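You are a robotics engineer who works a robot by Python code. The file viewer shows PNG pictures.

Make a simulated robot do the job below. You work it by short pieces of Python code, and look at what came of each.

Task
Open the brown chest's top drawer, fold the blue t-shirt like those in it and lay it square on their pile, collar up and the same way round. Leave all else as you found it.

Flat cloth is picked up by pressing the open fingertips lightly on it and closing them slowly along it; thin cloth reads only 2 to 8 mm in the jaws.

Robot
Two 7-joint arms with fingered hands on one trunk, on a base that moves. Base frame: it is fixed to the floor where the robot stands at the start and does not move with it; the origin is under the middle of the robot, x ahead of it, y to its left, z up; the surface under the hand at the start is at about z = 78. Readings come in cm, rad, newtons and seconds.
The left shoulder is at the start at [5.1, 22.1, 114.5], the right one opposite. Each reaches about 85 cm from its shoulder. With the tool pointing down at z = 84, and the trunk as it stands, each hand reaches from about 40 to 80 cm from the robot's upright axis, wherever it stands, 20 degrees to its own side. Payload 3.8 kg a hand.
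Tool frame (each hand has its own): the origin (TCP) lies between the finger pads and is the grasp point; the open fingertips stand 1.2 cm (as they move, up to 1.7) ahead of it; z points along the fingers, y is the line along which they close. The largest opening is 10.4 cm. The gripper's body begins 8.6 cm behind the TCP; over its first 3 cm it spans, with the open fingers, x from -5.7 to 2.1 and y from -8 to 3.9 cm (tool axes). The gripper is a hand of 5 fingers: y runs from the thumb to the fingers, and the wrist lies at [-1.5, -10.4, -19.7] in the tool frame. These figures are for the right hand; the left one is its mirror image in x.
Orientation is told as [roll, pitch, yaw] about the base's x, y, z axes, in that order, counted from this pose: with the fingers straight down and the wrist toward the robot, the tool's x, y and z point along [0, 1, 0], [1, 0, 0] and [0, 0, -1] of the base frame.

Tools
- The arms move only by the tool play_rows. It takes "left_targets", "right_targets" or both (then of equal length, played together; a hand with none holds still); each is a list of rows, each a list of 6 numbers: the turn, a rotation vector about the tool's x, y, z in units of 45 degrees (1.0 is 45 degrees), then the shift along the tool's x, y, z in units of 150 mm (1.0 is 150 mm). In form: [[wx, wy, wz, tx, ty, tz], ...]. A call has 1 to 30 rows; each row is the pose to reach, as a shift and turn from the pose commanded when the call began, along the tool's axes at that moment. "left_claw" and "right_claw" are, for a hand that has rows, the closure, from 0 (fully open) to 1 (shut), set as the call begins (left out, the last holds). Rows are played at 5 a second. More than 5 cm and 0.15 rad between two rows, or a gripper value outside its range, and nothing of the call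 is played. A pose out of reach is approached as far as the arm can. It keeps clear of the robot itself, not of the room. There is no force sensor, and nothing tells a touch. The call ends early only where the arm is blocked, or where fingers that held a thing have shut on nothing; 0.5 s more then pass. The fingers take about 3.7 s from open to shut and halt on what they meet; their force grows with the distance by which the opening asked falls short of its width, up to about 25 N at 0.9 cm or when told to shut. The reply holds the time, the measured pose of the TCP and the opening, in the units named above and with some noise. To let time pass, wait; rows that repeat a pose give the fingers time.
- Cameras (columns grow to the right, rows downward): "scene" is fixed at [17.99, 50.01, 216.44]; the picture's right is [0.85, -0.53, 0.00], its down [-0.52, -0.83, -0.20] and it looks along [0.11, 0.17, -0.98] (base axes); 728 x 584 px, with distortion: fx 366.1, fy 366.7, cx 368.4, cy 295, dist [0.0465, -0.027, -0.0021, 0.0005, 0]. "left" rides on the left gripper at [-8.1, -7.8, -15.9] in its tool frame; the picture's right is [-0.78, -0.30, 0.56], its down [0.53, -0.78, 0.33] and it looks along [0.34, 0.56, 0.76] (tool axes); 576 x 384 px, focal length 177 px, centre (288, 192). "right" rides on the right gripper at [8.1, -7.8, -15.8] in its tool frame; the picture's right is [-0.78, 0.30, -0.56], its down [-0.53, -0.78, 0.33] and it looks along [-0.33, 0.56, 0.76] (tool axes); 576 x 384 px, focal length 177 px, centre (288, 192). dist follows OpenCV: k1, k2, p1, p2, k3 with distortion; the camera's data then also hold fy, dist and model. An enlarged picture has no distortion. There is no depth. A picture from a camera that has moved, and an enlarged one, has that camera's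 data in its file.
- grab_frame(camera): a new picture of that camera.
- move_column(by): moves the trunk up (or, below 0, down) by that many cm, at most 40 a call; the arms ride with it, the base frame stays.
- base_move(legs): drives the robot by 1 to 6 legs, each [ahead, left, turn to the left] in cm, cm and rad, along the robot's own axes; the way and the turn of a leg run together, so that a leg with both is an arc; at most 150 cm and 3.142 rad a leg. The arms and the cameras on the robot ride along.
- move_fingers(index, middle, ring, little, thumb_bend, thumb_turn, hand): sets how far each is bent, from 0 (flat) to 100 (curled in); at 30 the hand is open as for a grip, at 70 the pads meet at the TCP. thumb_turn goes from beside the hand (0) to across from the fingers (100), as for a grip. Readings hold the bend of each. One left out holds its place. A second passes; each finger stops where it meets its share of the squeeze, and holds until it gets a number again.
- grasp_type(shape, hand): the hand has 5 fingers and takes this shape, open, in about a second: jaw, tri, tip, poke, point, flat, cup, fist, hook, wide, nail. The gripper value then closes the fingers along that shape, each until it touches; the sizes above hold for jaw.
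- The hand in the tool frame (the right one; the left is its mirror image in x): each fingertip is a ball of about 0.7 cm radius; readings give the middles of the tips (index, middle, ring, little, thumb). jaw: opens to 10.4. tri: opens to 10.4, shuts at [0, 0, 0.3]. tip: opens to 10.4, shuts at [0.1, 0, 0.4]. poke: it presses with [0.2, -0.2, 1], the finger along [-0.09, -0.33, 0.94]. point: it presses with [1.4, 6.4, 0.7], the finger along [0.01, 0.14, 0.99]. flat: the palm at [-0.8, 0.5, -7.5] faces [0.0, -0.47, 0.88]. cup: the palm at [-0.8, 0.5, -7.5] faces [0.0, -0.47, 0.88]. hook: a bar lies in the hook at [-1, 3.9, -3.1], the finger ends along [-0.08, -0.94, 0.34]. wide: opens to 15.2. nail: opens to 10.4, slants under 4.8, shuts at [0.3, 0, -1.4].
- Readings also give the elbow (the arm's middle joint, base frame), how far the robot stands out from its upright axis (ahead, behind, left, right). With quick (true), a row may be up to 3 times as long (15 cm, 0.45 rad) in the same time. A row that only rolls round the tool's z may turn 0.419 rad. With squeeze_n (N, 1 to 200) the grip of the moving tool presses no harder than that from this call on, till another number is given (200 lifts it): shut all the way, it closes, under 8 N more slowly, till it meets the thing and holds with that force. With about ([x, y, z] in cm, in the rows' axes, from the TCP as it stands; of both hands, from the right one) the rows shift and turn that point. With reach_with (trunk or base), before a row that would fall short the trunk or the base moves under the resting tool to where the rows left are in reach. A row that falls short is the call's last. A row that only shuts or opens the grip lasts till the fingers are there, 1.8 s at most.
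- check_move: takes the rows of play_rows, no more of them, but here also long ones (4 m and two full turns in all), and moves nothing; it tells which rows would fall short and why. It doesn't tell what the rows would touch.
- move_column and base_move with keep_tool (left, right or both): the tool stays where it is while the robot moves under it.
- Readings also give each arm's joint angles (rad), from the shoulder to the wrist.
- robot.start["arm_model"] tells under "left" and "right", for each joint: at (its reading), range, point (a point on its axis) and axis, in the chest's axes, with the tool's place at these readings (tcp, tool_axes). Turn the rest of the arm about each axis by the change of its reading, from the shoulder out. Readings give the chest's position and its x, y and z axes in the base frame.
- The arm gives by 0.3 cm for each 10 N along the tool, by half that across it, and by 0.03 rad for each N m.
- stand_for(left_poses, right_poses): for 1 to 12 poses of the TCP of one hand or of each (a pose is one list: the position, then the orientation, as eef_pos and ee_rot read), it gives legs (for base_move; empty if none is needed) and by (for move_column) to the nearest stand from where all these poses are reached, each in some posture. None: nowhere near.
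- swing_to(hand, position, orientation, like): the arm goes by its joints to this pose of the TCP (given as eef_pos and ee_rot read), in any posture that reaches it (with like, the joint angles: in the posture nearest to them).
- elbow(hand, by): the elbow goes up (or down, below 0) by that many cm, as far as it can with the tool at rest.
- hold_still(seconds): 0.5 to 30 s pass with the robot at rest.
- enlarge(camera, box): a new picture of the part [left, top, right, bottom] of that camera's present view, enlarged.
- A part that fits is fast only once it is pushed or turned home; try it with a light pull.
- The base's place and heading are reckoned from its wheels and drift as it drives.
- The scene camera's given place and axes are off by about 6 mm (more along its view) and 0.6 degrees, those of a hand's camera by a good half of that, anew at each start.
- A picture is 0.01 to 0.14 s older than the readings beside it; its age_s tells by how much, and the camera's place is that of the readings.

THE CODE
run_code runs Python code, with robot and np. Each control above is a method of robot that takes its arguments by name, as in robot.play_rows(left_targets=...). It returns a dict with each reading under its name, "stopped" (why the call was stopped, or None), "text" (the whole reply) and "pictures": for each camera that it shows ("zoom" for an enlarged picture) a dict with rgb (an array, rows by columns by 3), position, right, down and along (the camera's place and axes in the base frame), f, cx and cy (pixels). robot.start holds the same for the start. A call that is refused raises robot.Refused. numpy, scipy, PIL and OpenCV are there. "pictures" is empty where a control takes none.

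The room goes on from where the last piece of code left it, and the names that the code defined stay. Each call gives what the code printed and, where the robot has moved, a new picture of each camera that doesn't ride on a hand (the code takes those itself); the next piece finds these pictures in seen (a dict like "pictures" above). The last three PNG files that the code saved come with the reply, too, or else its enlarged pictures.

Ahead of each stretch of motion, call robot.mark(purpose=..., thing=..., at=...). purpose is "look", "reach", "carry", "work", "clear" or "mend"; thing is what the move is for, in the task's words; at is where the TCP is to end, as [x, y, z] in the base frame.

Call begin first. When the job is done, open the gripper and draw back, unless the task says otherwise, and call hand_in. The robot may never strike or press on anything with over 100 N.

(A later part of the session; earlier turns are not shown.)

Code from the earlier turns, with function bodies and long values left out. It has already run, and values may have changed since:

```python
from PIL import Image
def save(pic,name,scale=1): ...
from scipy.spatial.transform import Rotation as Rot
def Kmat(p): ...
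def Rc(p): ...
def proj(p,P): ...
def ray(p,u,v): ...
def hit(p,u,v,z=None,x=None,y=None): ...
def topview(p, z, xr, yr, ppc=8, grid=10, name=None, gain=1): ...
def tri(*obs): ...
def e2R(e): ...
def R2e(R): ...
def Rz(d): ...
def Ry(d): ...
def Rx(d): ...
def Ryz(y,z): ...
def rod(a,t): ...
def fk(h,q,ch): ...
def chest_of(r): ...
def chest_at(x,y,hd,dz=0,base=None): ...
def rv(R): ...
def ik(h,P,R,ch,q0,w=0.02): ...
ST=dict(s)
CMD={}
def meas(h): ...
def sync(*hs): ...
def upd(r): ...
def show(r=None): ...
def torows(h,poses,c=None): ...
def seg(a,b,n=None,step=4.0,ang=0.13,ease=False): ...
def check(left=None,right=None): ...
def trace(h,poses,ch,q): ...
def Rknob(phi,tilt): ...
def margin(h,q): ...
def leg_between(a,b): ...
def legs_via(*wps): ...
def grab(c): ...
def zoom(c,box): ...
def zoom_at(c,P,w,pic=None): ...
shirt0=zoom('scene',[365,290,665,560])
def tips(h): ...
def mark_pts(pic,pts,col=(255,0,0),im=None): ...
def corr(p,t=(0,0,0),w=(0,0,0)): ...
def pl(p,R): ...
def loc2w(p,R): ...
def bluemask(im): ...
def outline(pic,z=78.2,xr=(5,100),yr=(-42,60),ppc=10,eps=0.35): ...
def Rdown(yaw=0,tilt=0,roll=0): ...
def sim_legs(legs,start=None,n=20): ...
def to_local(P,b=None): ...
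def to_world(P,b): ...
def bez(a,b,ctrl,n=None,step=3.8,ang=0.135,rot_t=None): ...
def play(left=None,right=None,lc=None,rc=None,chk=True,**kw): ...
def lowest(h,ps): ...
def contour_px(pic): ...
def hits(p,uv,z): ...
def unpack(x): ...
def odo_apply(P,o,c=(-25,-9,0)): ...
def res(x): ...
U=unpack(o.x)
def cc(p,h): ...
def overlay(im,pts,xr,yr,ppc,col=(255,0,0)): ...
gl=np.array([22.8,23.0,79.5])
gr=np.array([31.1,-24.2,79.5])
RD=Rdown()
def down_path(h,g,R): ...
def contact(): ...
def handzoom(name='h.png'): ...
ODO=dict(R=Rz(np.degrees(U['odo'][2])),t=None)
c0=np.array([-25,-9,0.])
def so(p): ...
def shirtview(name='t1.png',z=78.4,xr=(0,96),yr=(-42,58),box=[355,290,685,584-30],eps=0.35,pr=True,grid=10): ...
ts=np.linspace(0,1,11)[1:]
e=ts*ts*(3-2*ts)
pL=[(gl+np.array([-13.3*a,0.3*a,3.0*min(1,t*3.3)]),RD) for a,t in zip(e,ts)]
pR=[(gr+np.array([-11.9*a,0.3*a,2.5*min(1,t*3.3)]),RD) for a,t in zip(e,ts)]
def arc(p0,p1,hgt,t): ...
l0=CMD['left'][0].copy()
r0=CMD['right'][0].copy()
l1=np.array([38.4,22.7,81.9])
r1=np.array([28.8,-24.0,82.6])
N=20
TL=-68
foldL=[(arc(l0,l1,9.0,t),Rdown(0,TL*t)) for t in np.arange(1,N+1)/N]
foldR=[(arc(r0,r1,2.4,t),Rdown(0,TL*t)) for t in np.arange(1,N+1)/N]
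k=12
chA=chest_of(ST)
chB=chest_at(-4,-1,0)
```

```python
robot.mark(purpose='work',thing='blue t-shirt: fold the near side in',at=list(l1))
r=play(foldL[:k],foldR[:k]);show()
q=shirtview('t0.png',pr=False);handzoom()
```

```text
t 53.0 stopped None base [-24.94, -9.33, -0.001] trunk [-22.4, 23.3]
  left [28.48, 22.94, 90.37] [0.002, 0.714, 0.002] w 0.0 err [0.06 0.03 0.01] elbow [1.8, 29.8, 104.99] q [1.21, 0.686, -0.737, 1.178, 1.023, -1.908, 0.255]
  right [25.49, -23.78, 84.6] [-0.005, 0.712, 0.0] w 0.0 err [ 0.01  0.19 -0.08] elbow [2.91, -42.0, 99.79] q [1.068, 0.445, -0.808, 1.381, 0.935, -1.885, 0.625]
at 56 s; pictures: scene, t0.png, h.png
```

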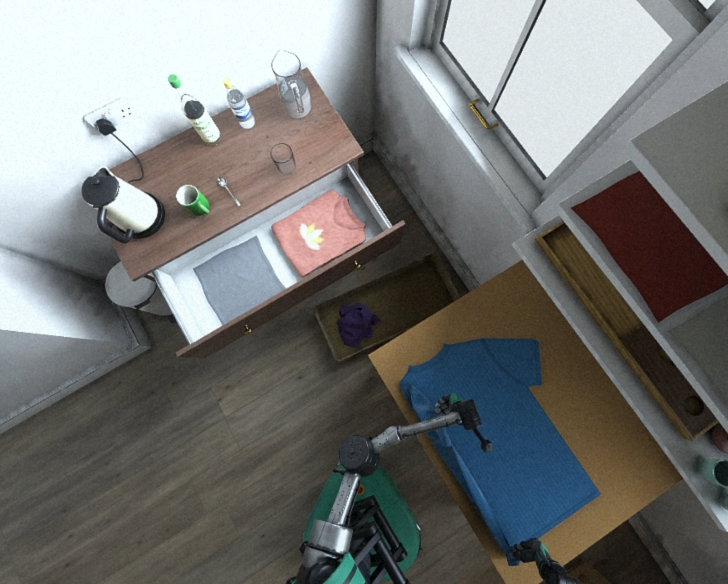

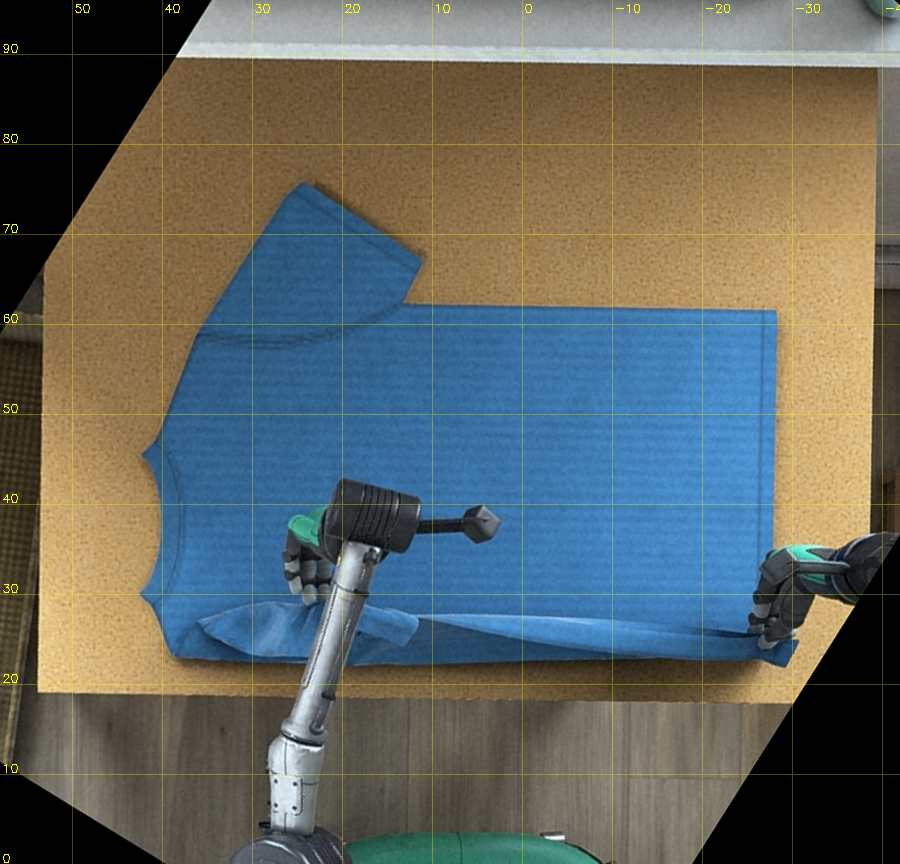

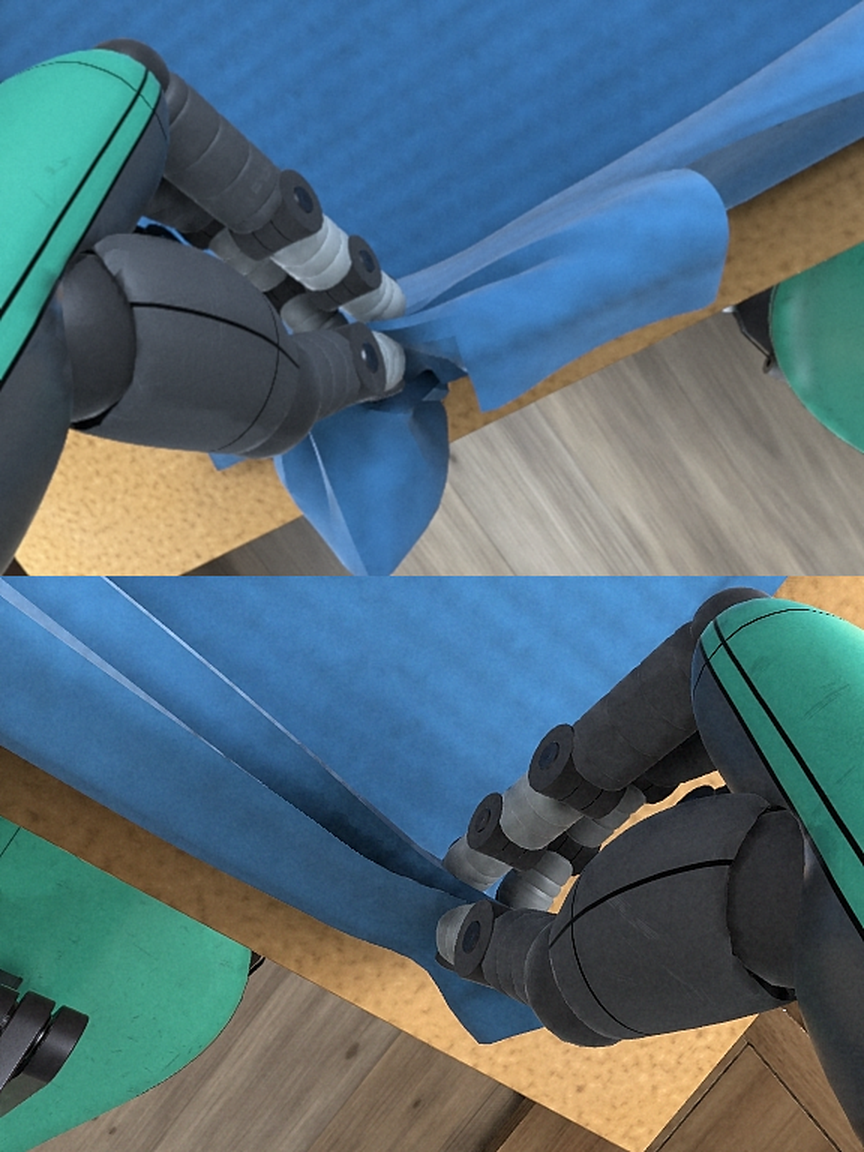

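```python
robot.mark(purpose='work',thing='blue t-shirt: fold the near side in',at=list(l1))
r=upd(robot.base_move(legs=legs_via((-4,-1,0)),keep_tool='both'));show();print(r['text'][:200])
sync()
q=shirtview('t0.png',pr=True)
print(check(foldL[k:],foldR[k:])[:300])
```

```text
t 61.1 stopped None base [-3.85, -1.28, -0.0] trunk [-22.4, 23.2]
  left [28.91, 22.83, 90.31] [0.002, 0.714, -0.003] w 0.0 err [ 0.49 -0.08 -0.05] elbow [11.1, 46.21, 102.91] q [0.681, 1.079, -0.515, 2.224, 1.326, -1.925, 0.873]
  right [25.8, -23.83, 84.55] [0.002, 0.719, 0.003] w 0.0 err [ 0.32  0.14 -0.13] elbow [7.69, -48.32, 101.2] q [0.429, 1.089, -0.473, 2.297, 1.183, -1.812, 0.873]
clock: 61.1
left_eef_pos: [28.91, 22.83, 90.31]
left_ee_rot: [0.002, 0.714, -0.003]
left_grip_width: 0.0
left_shape: jaw
left_bend: [68.0, 71.0, 72.0, 72.0, 70.0, 100.0]
left_fingertips: [[-0.63, 0.38
[[74.0, 26.3], [59.7, 35.6], [48.3, 40.0], [45.5, 42.1], [42.3, 40.5], [37.7, 40.0], [33.4, 40.6], [29.9, 42.3], [28.5, 40.9], [23.2, 38.8], [24.3, 37.2], [24.2, 36.3], [32.8, 26.1], [37.6, 25.8], [38.5, 25.1], [38.5, 23.8], [39.5, 21.7], [42.6, 18.8], [43.7, 16.7], [38.5, 12.3], [38.5, 13.0], [41.3, 15.3], [41.0, 15.9], [36.5, 12.6], [37.2, 11.6], [38.4, 12.3], [37.8, 11.7], [37.9, 6.8], [39.0, 5.6], [39.3, 4.3], [37.6, 2.4], [36.1, 3.1], [35.4, 4.9], [36.7, 6.5], [36.5, 11.8], [32.8, 16.5], [26.4, 20.7], [27.2, 21.4], [28.7, 21.4], [32.6, 20.1], [32.6, 20.7], [32.1, 21.2], [29.2, 21.6], [29.2, 22.4], [30.3, 22.6], [30.1, 23.1], [28.6, 23.3], [29.4, 24.3], [23.1, 32.1], [22.7, 32.0], [22.2, 16.8], [23.1, -12.3], [22.9, -26.4], [22.2, -29.4], [24.8, -30.7], [25.0, -29.6], [23.6, -27.0], [24.2, -26.3], [25.3, -26.4], [25.5, -25.3], [27.4, -25.4], [28.3, -26.1], [29.9, -26.0], [34.5, -27.8], [61.5, -28.0], [62.2, 12.8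], [62.8, 13.2], [66.5, 11.3], [67.3, 11.4], [75.3, 23.5], [75.6, 24.5]]
every row is in reach
left fingertips at the last pose, as now bent (base frame): [[38.0, 22.1, 81.4], [38.1, 23.8, 81.5], [38.3, 25.4, 81.9], [39.5, 26.9, 82.3], [37.6, 22.8, 82.7]]
right fingertips at the last pose, as now bent (base frame): [[28.5, -23.3, 82.2], [28.5, -25.0, 82.1], [28.6, -26.7,
at 63 s; pictures: scene, t0.png
```

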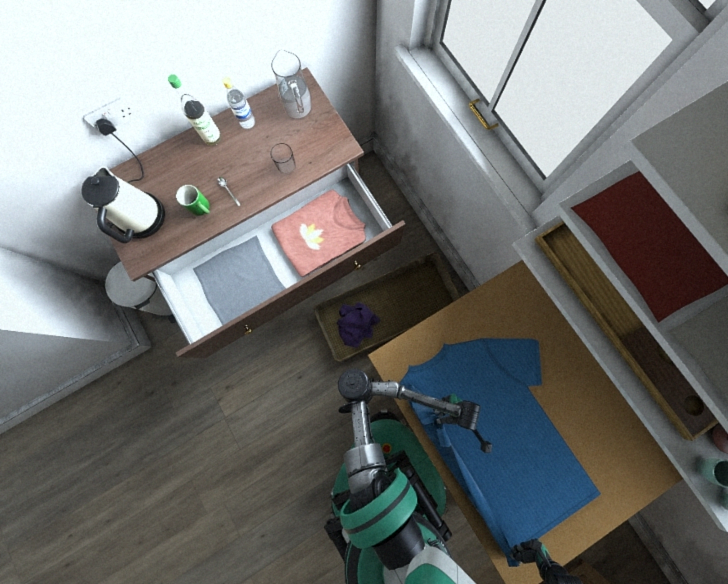

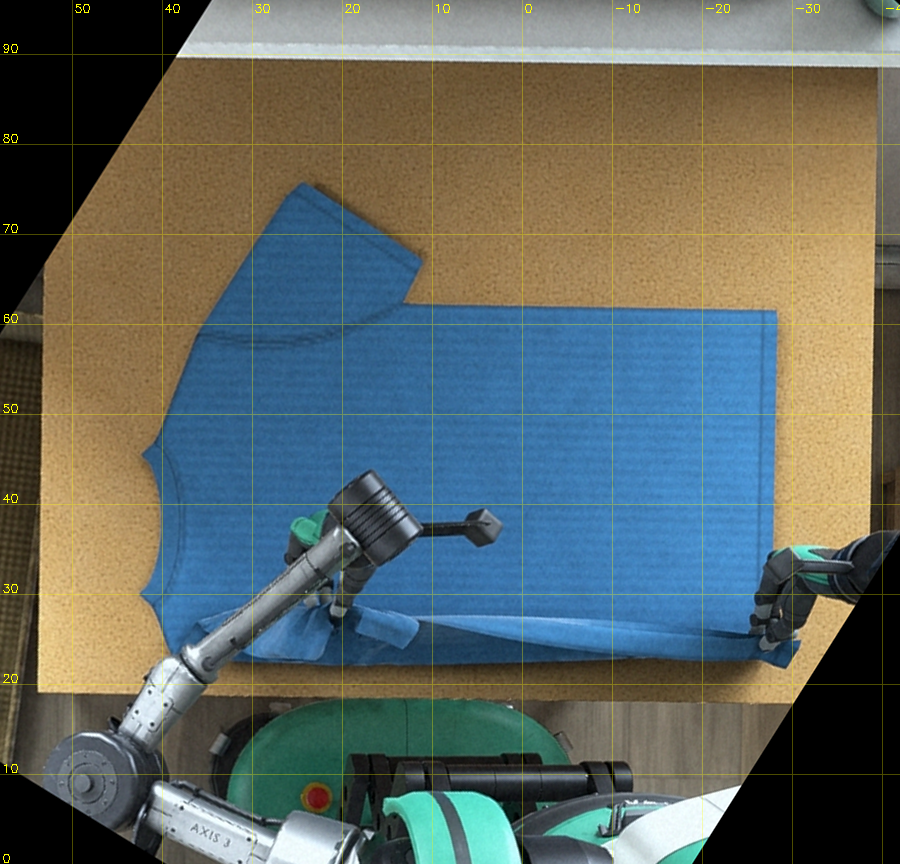

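```python
ODO['t']=ODO['t']+np.array([-0.35,0.1,0]);off=np.array([0.35,-0.1,0])
r=play([(p+off,R) for p,R in foldL[k:]],[(p+off,R) for p,R in foldR[k:]]);show()
q=shirtview('t0.png',pr=False,grid=5,xr=(10,80))
def handview(name='h.png'):
    l=grab('left');r_=grab('right')
    Image.fromarray(np.concatenate([l['rgb'],r_['rgb']],0).astype('uint8')).resize((864,1152),Image.LANCZOS).save(name);return l,r_
handview();
```

```text
t 68.4 stopped None base [-3.87, -1.29, -0.0] trunk [-22.4, 23.2]
  left [38.72, 22.56, 82.05] [-0.009, 1.187, -0.012] w 0.0 err [-0.03 -0.04  0.15] elbow [23.51, 37.51, 104.69] q [1.264, 0.686, -1.306, 1.22, 1.527, -1.897, 0.534]
  right [29.06, -24.11, 82.68] [0.002, 1.183, 0.002] w 0.0 err [-0.09 -0.01  0.08] elbow [16.02, -43.92, 100.29] q [0.86, 0.871, -0.906, 1.726, 1.421, -2.012, 0.75]
at 69 s; pictures: scene, t0.png, h.png
```

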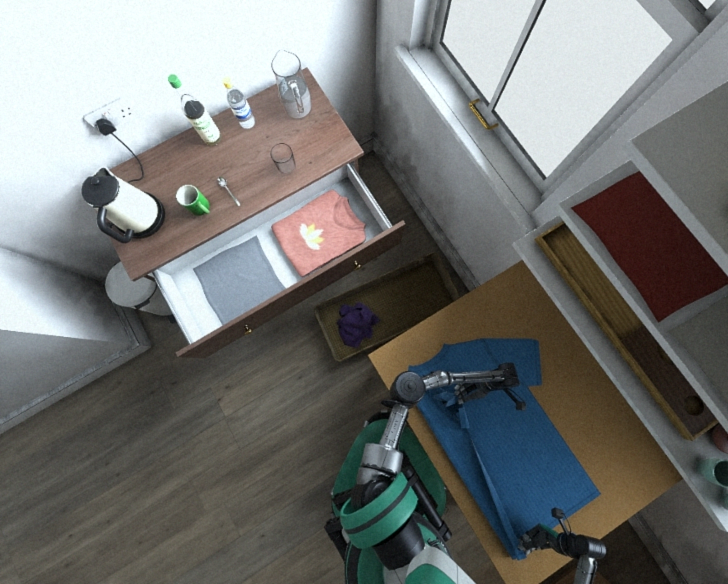

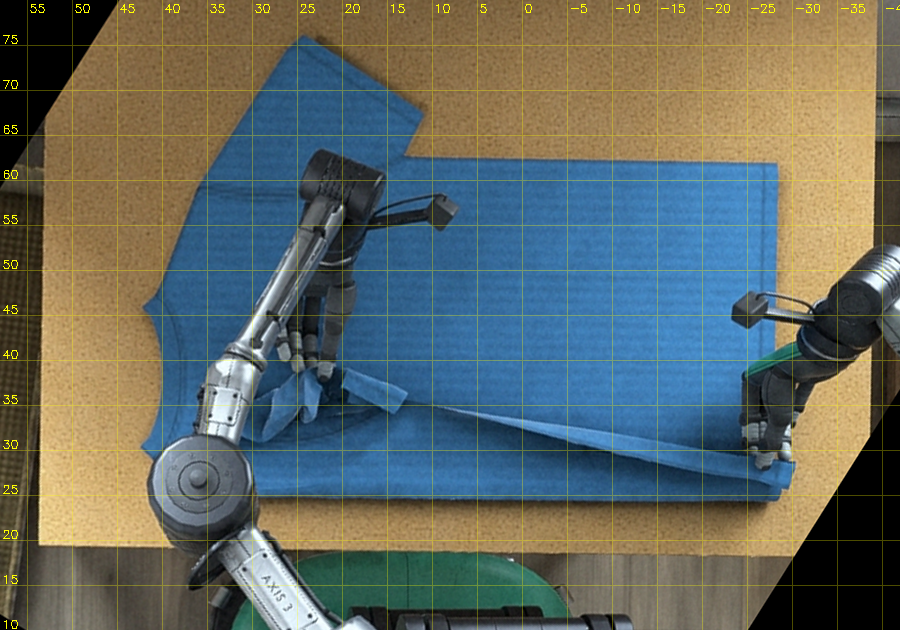

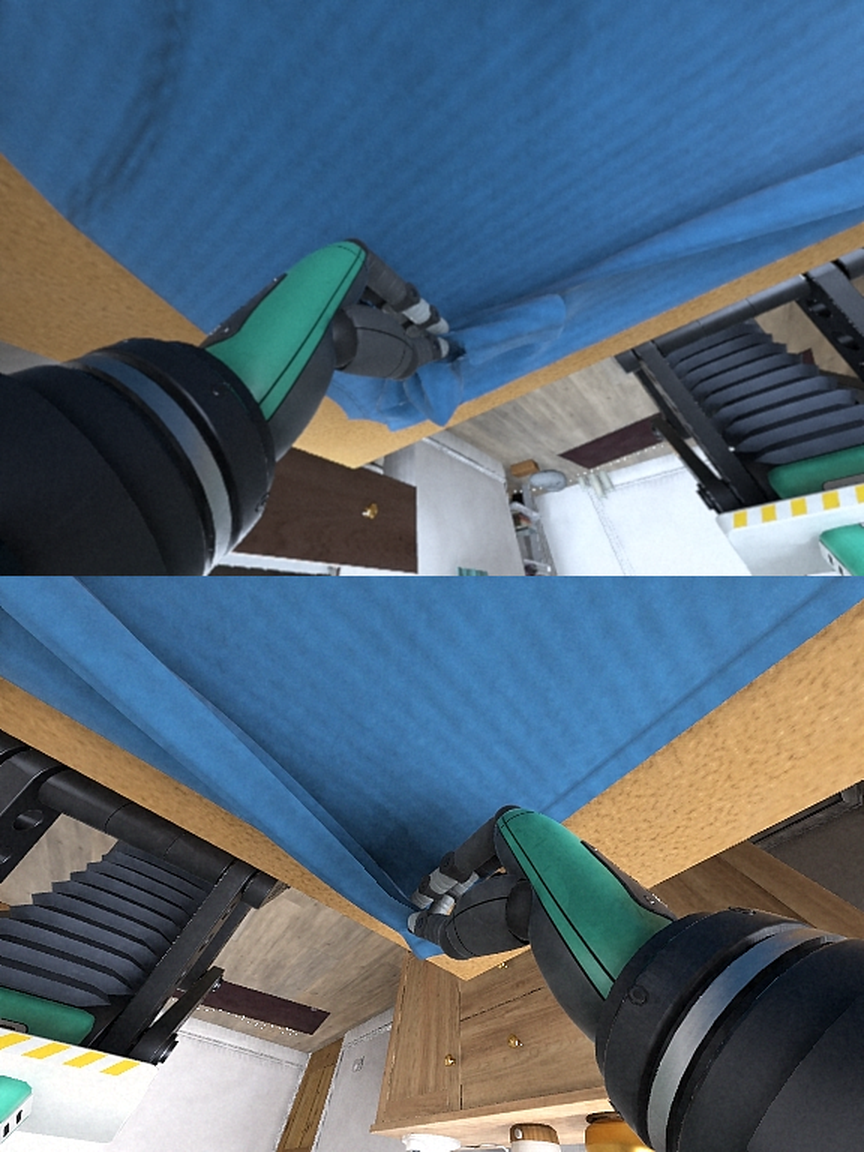

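```python
def release_path(h,dx,tilt1,rise=4.5,n1=4,n2=7):
    p0,R0_=CMD[h];out=[(p0+[0.15*i*np.sign(dx),0,0.27*i],R0_) for i in range(1,n1+1)]
    p1=out[-1][0];w=rv(R0_.T@tilt1)
    for t in np.arange(1,n2+1)/n2:
        out.append((p1+[(dx-0.6*np.sign(dx))*t,0,(rise-0.27*n1)*(0.4*t+0.6*t*t)],R0_@Rot.from_rotvec(w*t*t).as_matrix()))
    return out
pL=release_path('left',10,Rdown(0,-45));pR=release_path('right',12,Rdown(0,-45))
robot.mark(purpose='clear',thing='blue t-shirt, near side',at=list(pL[-1][0]))
r=play(pL,pR,lc=0.5,rc=0.5);show()
q=shirtview('t0.png',pr=False,grid=5,xr=(10,80));handview();
```

```text
t 71.6 stopped None base [-3.87, -1.29, -0.0] trunk [-22.4, 23.2]
  left [48.69, 22.55, 86.52] [-0.002, 0.784, 0.002] w 5.13 err [-0.06 -0.05  0.12] elbow [25.01, 37.3, 108.69] q [1.445, 0.679, -1.323, 1.201, 1.417, -1.686, 0.506]
  right [41.07, -24.17, 87.14] [0.004, 0.782, 0.005] w 5.13 err [-0.08 -0.07  0.04] elbow [20.2, -43.99, 107.08] q [1.29, 0.888, -1.183, 1.627, 1.4, -1.74, 0.682]
at 72 s; pictures: scene, t0.png, h.png
```

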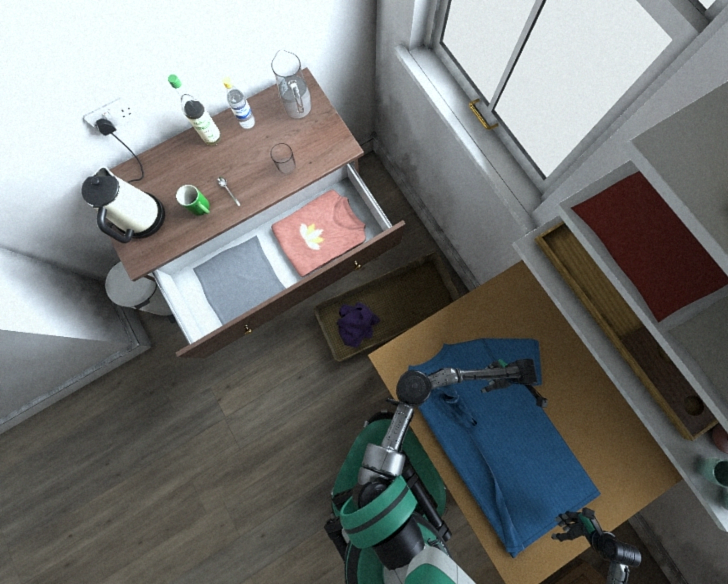

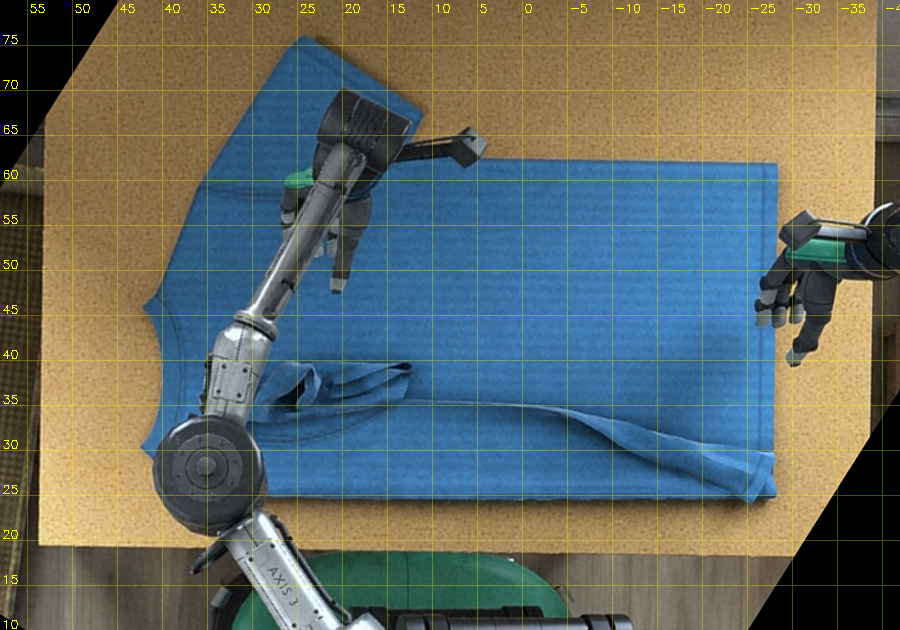

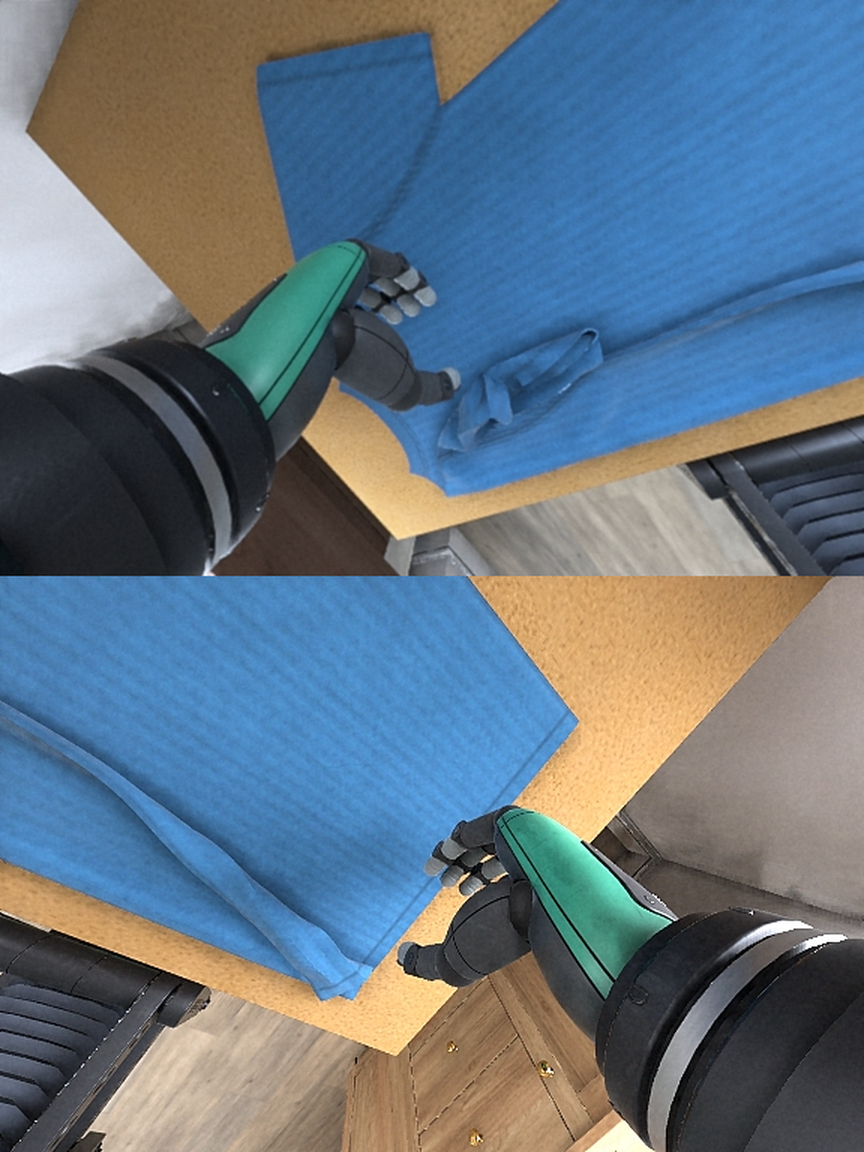

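```python
Lp=grab('left');Rp=grab('right');Sp=grab('scene')
a1=zoom('left',[275,200,425,330]);a2=zoom('right',[110,170,270,300])
Image.fromarray(np.concatenate([a1['rgb'],a2['rgb']],0).astype('uint8')).resize((864,1152),Image.LANCZOS).save('h.png')
s1=zoom('scene',[420,370,510,442]);s2=zoom('scene',[465,480,565,560+0])
Image.fromarray(np.concatenate([s1['rgb'],s2['rgb']],0).astype('uint8')).save('h2.png')
t1=topview(cc(a1,'left'),79,(20,50),(8,42),ppc=16,grid=5);t2=topview(cc(a2,'right'),79.3,(15,45),(-32,0),ppc=16,grid=5)
Image.fromarray(np.concatenate([t1,t2],1)).save('t1.png')
```

```text
at 72 s; pictures: h.png, h2.png, t1.png
```

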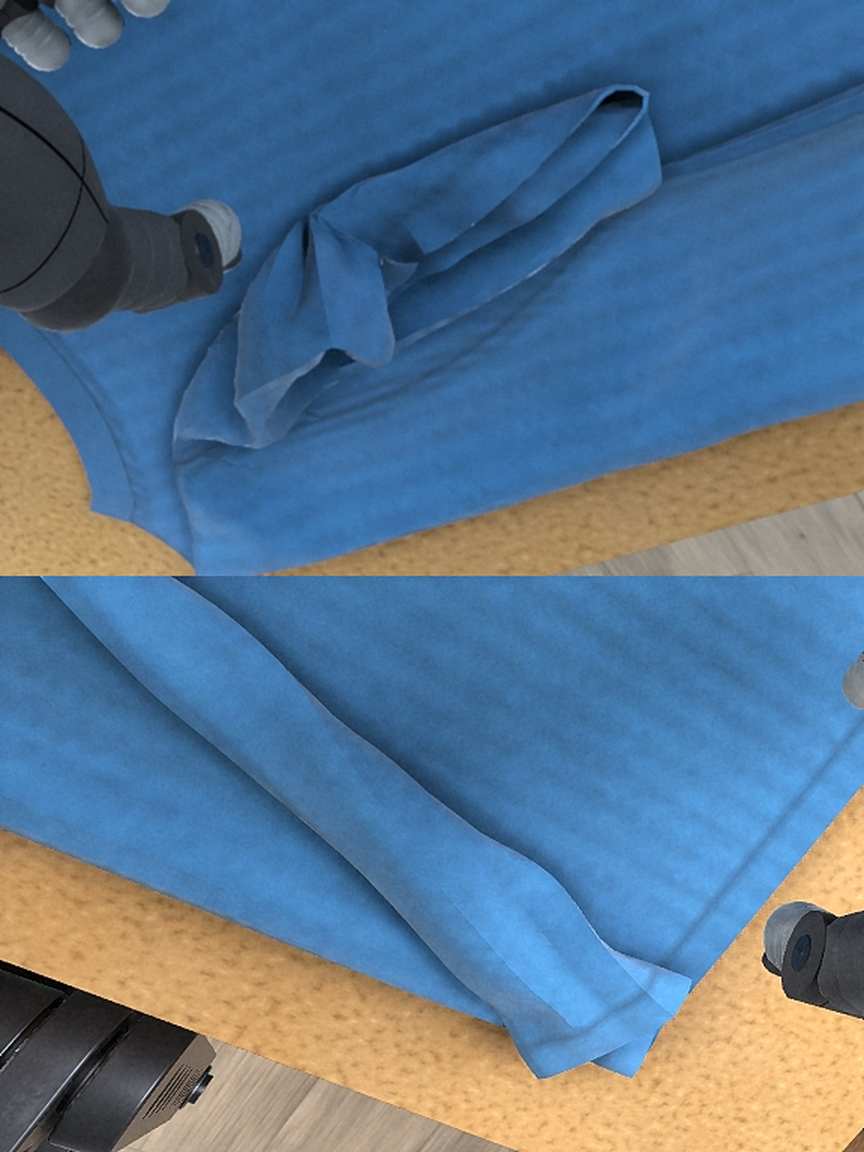

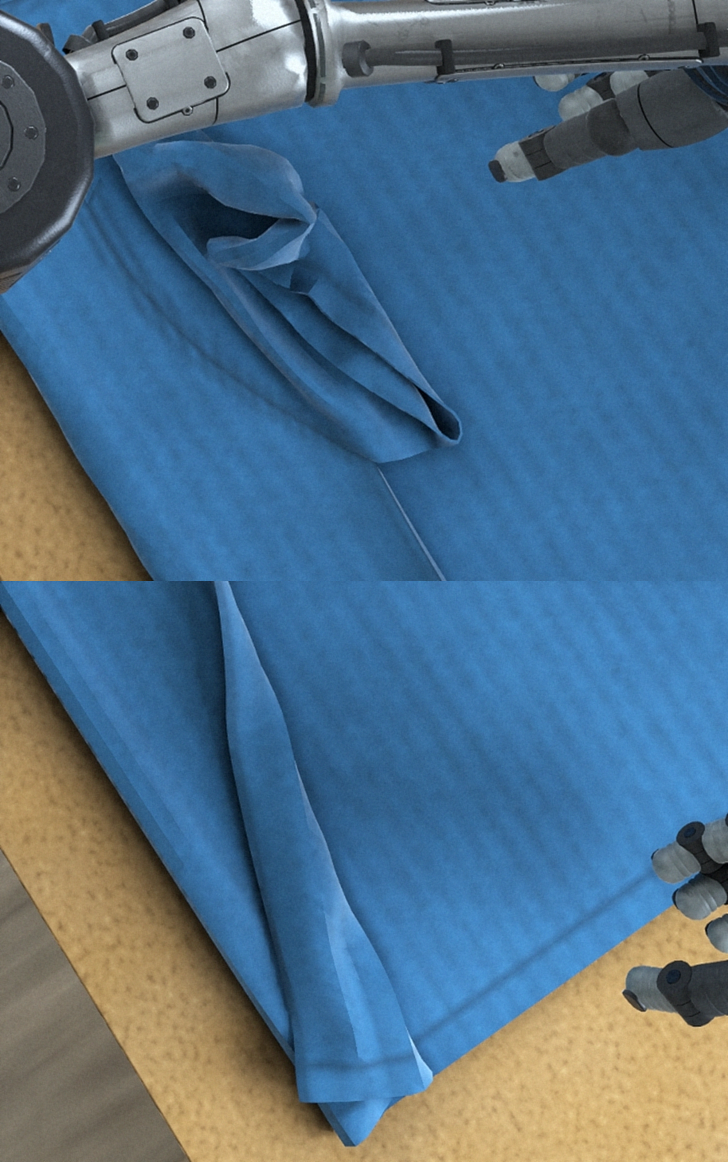

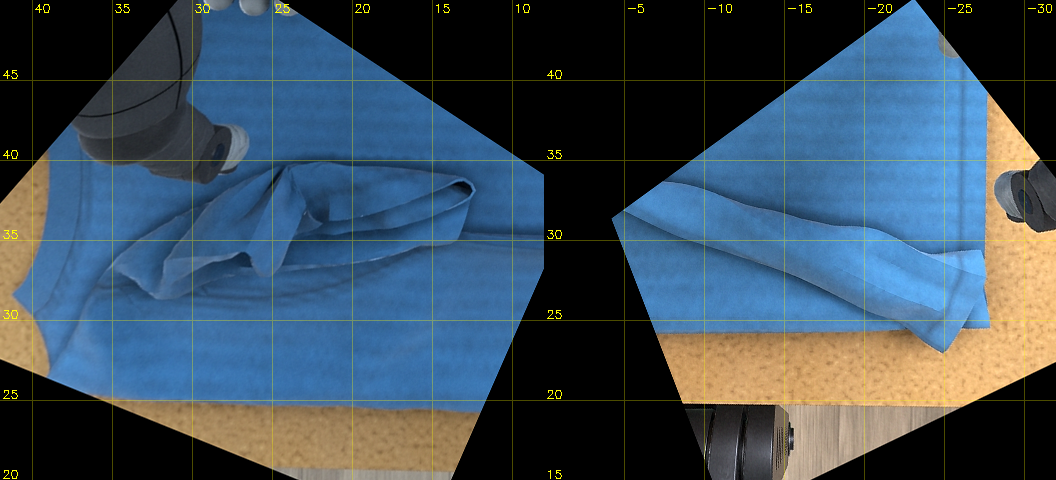

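```python
A1=cc(a1,'left');A2=cc(a2,'right');S1=so(s1);S2=so(s2)
def T1(ua,us): return tri((A1,ua[0]/1.5,ua[1]/1.5),(S1,*us))
def T2(ua,us): return tri((A2,ua[0]/1.5,(ua[1]-576)/1.5),(S2,us[0],us[1]-581))
print('armpit',T1((660,181),(378,463)))
print('cuff lower corner',T1((644,91),(459,441)))
print('tip',T1((390,366),(208,247)))
print('knot',T1((312,215),(315,210)))
print('ear',T1((258,446),(155,146)))
print('shoulder',T1((175,462),(116,156)))
print('small',T1((417,264),(309,291)))
print('hem corner',T2((539,1077),(299,1101)))
print('hem fold',T2((634,1076),(351,1146)))
print('hem crease',T2((691,982),(432,1077)))
```

```text
armpit (array([35.62, 13.53, 79.72]), array([0.03, 0.03]))
cuff lower corner (array([39.06, 12.51, 80.29]), array([0.05, 0.05]))
tip (array([34.19, 24.86, 80.64]), array([0.43, 0.43]))
knot (array([39.63, 23.84, 79.22]), array([0.12, 0.12]))
ear (array([34.51, 30.07, 82.22]), array([0.28, 0.28]))
shoulder (array([34.06, 31.94, 82.38]), array([1.52, 1.52]))
small (array([37.14, 21.36, 80.64]), array([0.06, 0.06]))
hem corner (array([ 23.89, -24.56,  80.19]), array([0.02, 0.02]))
hem fold (array([ 24.83, -27.74,  79.47]), array([0.07, 0.07]))
hem crease (array([ 29.62, -27.15,  79.78]), array([0.05, 0.05]))
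at 72 s; pictures: none, as the robot has not moved
```

```python
def tip_pose(P,R,tl): return (np.asarray(P,float)-R@np.asarray(tl,float),R)
RLk=Rdown(-8,-8)@Ry(4)
print(((np.array([[-0.6,5.89,.29],[1.09,5.91,.46],[2.74,5.99,.01],[4.31,5.66,-1.87],[0,-5.9,.16]])@RLk.T)).round(2))
RLk=Rdown(-8,-8)@Ry(-4)
print(((np.array([[-0.6,5.89,.29],[1.09,5.91,.46],[2.74,5.99,.01],[4.31,5.66,-1.87],[0,-5.9,.16]])@RLk.T)).round(2))
midL=[1.09,5.91,.46];thR=ST['right_fingertips'][4];print(thR)
RRk=Rdown(-28,18)
sL=tip_pose([29.6,27.6,79.7],RLk,midL);sR=tip_pose([26.2,-15.3,80.3],RRk,thR)
eL=tip_pose([49,24.5,79.5],RLk,midL);eR=tip_pose([37.5,-25.5,80.2],RRk,thR)
ch=chest_at(-15,-1.3,0)
for h,a_,b_ in(('left',sL,eL),('right',sR,eR)):
    p0,R0_,_=fk(h,ST[h+'_joint angles'],ch)
    o=trace(h,seg((p0,R0_),a_,n=8)+seg(a_,b_,n=4),ch,ST[h+'_joint angles'])
    for i in(7,11): print(h,o[i][0].round(2),round(o[i][1],2),o[i][3][3].round(0),o[i][3][5].round(0))
```

```text
[[ 5.65 -1.38 -1.15]
 [ 5.9   0.3  -1.2 ]
 [ 6.28  1.88 -0.65]
 [ 6.43  3.31  1.36]
 [-5.81  0.83  0.66]]
[[ 5.66 -1.42 -1.06]
 [ 5.87  0.24 -1.35]
 [ 6.23  1.88 -1.03]
 [ 6.38  3.58  0.76]
 [-5.81  0.81  0.66]]
[-0.01, -3.43, 0.33]
left [ 1.1   1.59 -1.4   2.29  0.95 -0.8   0.82] 0.0 [ -8.  50. 114.] [ 17.  31. 102.]
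left [ 1.27  0.98 -1.34  1.57  1.14 -0.95  0.54] 0.0 [  7.  43. 107.] [ 36.  28. 102.]
right [ 1.03  0.81 -1.51  2.25  0.01 -1.83  1.82] 0.0 [  7. -43. 101.] [ 14. -11.  97.]
right [ 1.12  0.99 -1.42  1.96  0.16 -1.39  1.68] 0.0 [  6. -46. 104.] [ 25. -21.  97.]
at 72 s; pictures: none, as the robot has not moved
```

```python
RLk=Rdown(-8,-8)@Ry(-3)
sL=tip_pose([29.4,27.6,79.8],RLk,midL);eL=tip_pose([49,24.5,79.6],RLk,midL)
robot.mark(purpose='mend',thing='blue t-shirt: smooth the turned-back sleeve end and hem corner',at=list(sL[0]))
r=upd(robot.base_move(legs=legs_via((-15,-1.3,0))));sync();show()
upL=(sL[0]+[0,0,1.5],sL[1]);upR=(sR[0]+[0,0,1.5],sR[1])
pL=bez(CMD['left'],upL,[sL[0]+[0,0,8]],n=10);pR=bez(CMD['right'],upR,[sR[0]+[0,0,7]],n=10,rot_t=lambda f:min(1,f*1.0))
print([round(np.linalg.norm(rv(a[1].T@b[1])),3) for a,b in zip(pR,pR[1:])][:2])
r=play(pL,pR,lc=0.0);show()
Lp=grab('left');Rp=grab('right')
t1=overlay(topview(cc(Lp,'left'),79.3,(15,50),(8,42),ppc=15,grid=5),tips('left'),(15,50),(8,42),15);t2=overlay(topview(cc(Rp,'right'),79.3,(15,50),(-32,0),ppc=15,grid=5),tips('right'),(15,50),(-32,0),15)
Image.fromarray(np.concatenate([t1,t2],1)).save('t1.png');handview();
```

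```text
t 73.4 stopped None base [-15.26, -0.6, 0.002] trunk [-22.4, 23.3]
  left [37.49, 22.5, 86.44] [0.0, 0.786, -0.002] w 5.13 err [0. 0. 0.] elbow [13.81, 37.21, 108.71] q [1.445, 0.675, -1.325, 1.197, 1.417, -1.686, 0.503]
  right [29.85, -24.15, 87.08] [0.003, 0.784, 0.005] w 5.13 err [0. 0. 0.] elbow [8.9, -44.02, 107.09] q [1.292, 0.887, -1.183, 1.625, 1.4, -1.742, 0.684]
[np.float64(0.119), np.float64(0.119)]
t 75.8 stopped None base [-15.24, -0.6, 0.002] trunk [-22.4, 23.3]
  left [23.42, 27.32, 82.62] [-0.052, 0.134, -0.138] w 9.84 err [-0.11 -0.03 -0.01] elbow [-8.2, 50.51, 114.01] q [1.084, 1.606, -1.344, 2.33, 0.955, -0.85, 0.827]
  right [28.91, -16.71, 83.2] [-0.002, -0.314, -0.489] w 5.13 err [-0.08  0.06  0.03] elbow [7.6, -42.6, 101.99] q [1.093, 0.831, -1.531, 2.274, 0.065, -1.84, 1.827]
at 76 s; pictures: scene, t1.png, h.png
```

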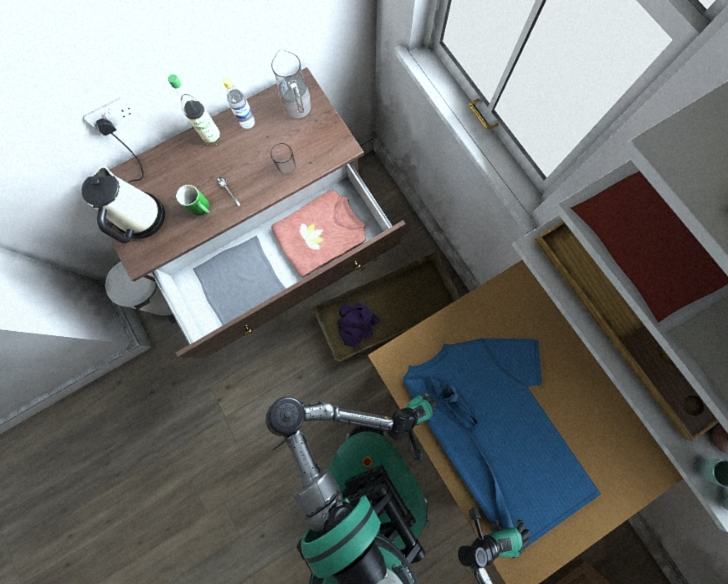

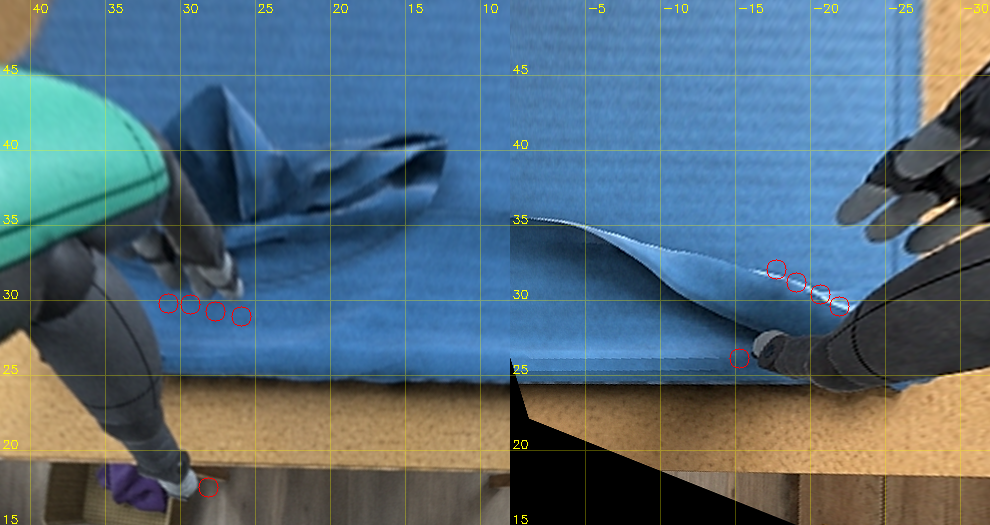

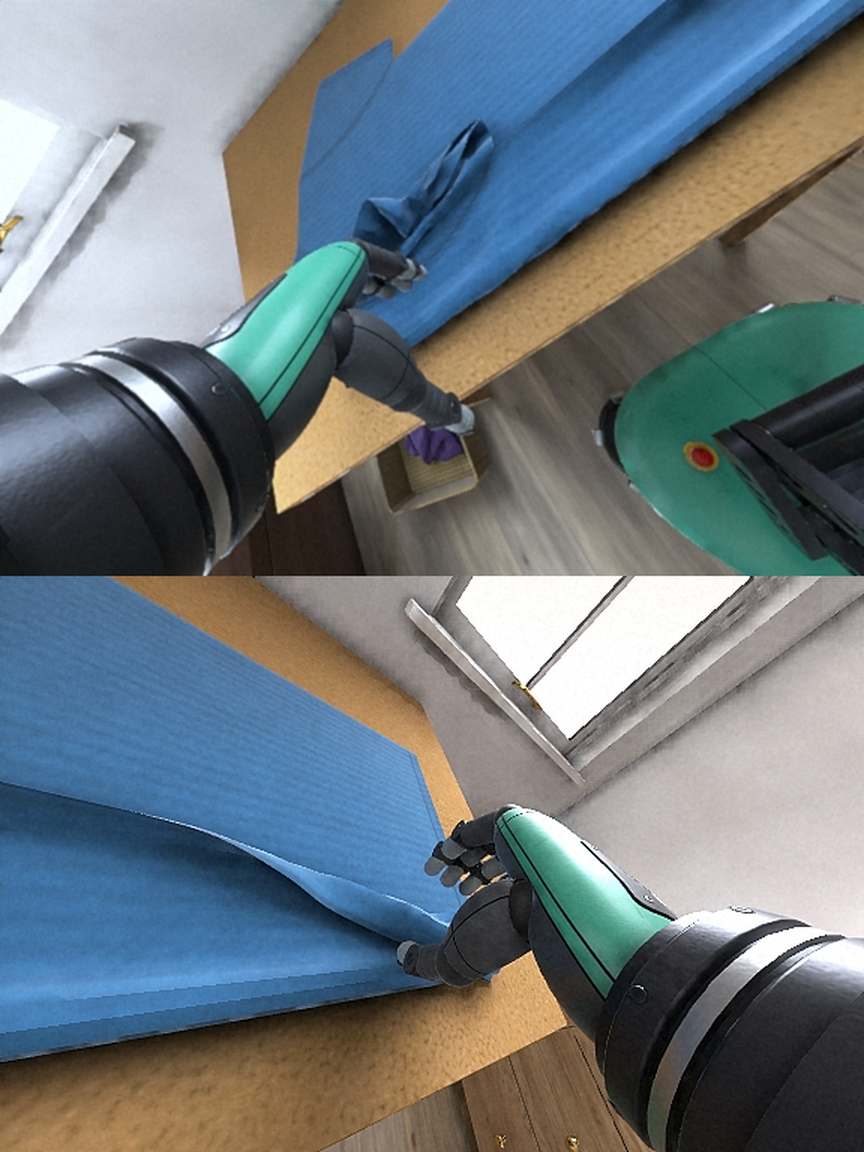

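```python
show()
for h in('left','right'): assert np.linalg.norm(meas(h)[0]-CMD[h][0])<0.5
def polyline(P,n):
    from scipy.interpolate import PchipInterpolator
    P=np.array(P,float);S=np.r_[0,np.cumsum(np.linalg.norm(np.diff(P,axis=0),axis=1))]
    return PchipInterpolator(S,P)(np.linspace(0,S[-1],n+1)[1:])
wl=[[29.6,27.6,80.4],[30.2,27.5,79.8]]+list(polyline([[30.2,27.5,79.8],[39,26,79.75],[47,24.6,79.6],[50,24.2,80.2]],14))
wr=[[26.2,-15.3,80.9],[26.3,-15.7,80.3]]+list(polyline([[26.3,-15.7,80.3],[28,-20,80.3],[31.5,-23.5,80.25],[36,-25.3,80.2],[39,-25.6,80.6]],14))
pL=[tip_pose(p,RLk,midL) for p in wl];pR=[tip_pose(p,RRk,thR) for p in wr]
robot.mark(purpose='mend',thing='blue t-shirt: smooth the turned-back sleeve end and hem corner',at=list(pL[-1][0]))
r=play(pL,pR);show()
q=shirtview('t0.png',pr=False,grid=5,xr=(10,80));handview();
```

```text
t 75.8 stopped None base [-15.24, -0.6, 0.002] trunk [-22.4, 23.3]
  left [23.42, 27.32, 82.62] [-0.052, 0.134, -0.138] w 9.84 err [-0.11 -0.03 -0.01] elbow [-8.2, 50.51, 114.01] q [1.084, 1.606, -1.344, 2.33, 0.955, -0.85, 0.827]
  right [28.91, -16.71, 83.2] [-0.002, -0.314, -0.489] w 5.13 err [-0.08  0.06  0.03] elbow [7.6, -42.6, 101.99] q [1.093, 0.831, -1.531, 2.274, 0.065, -1.84, 1.827]
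t 79.6 stopped None base [-15.24, -0.6, 0.002] trunk [-22.4, 23.3]
  left [44.0, 24.01, 81.64] [-0.056, 0.141, -0.136] w 9.84 err [-0.13  0.06  0.11] elbow [8.08, 43.02, 107.1] q [1.292, 0.937, -1.333, 1.532, 1.124, -0.983, 0.539]
  right [41.72, -27.09, 82.07] [0.0, -0.316, -0.489] w 5.13 err [-0.07 -0.02  0.1 ] elbow [6.41, -45.51, 105.31] q [1.196, 0.969, -1.464, 1.909, 0.199, -1.356, 1.672]
at 80 s; pictures: scene, t0.png, h.png
```

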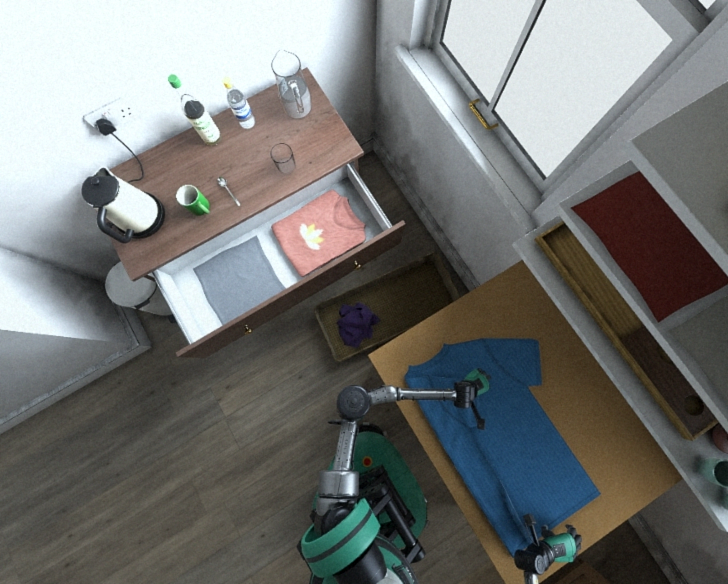

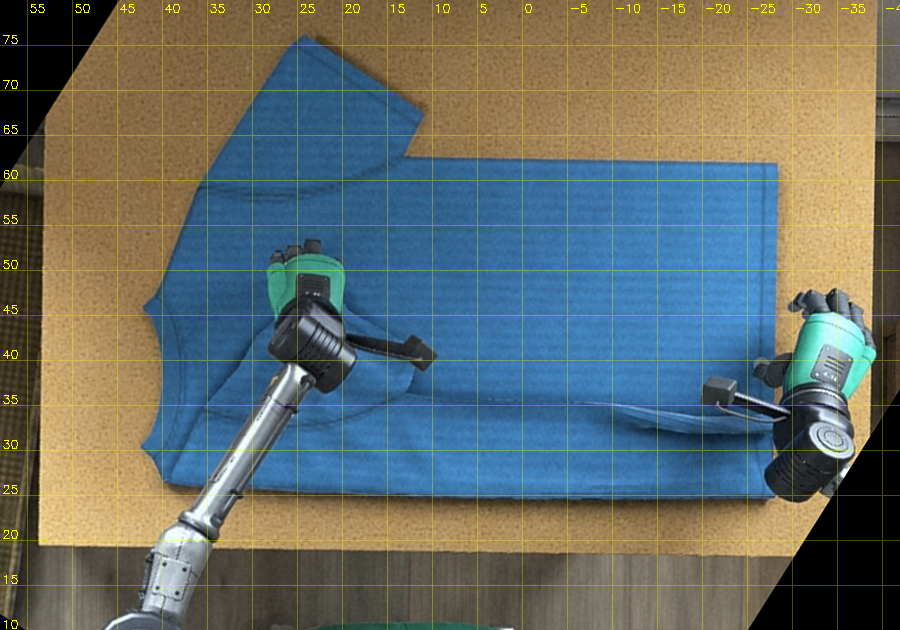

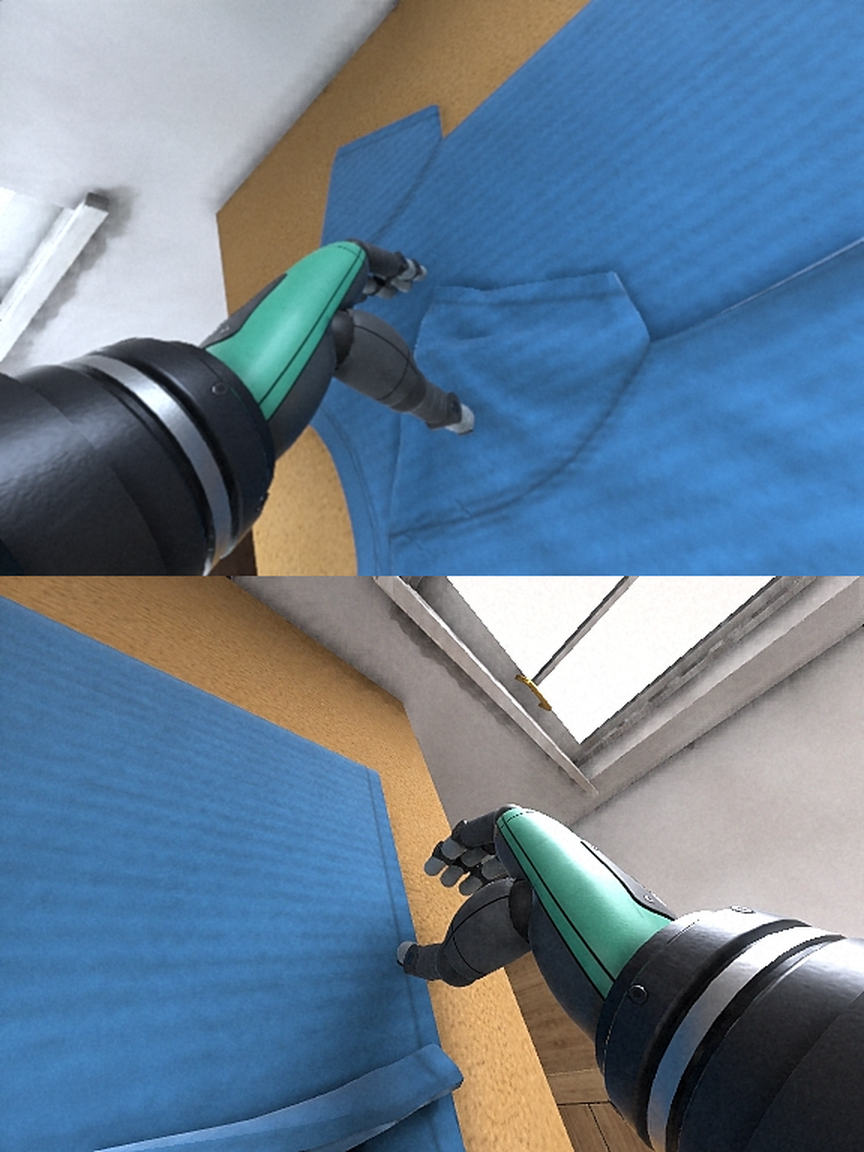

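```python
a2=zoom('right',[110,260,330,384]);s2=zoom('scene',[475,480,565,552+10]);save(a2,'h.png',1.5);save(s2,'h2.png')
topview(cc(a2,'right'),79.3,(22,42),(-32,-5),ppc=24,grid=5,name='t1.png')
```

```text
at 80 s; pictures: h.png, h2.png, t1.png
```

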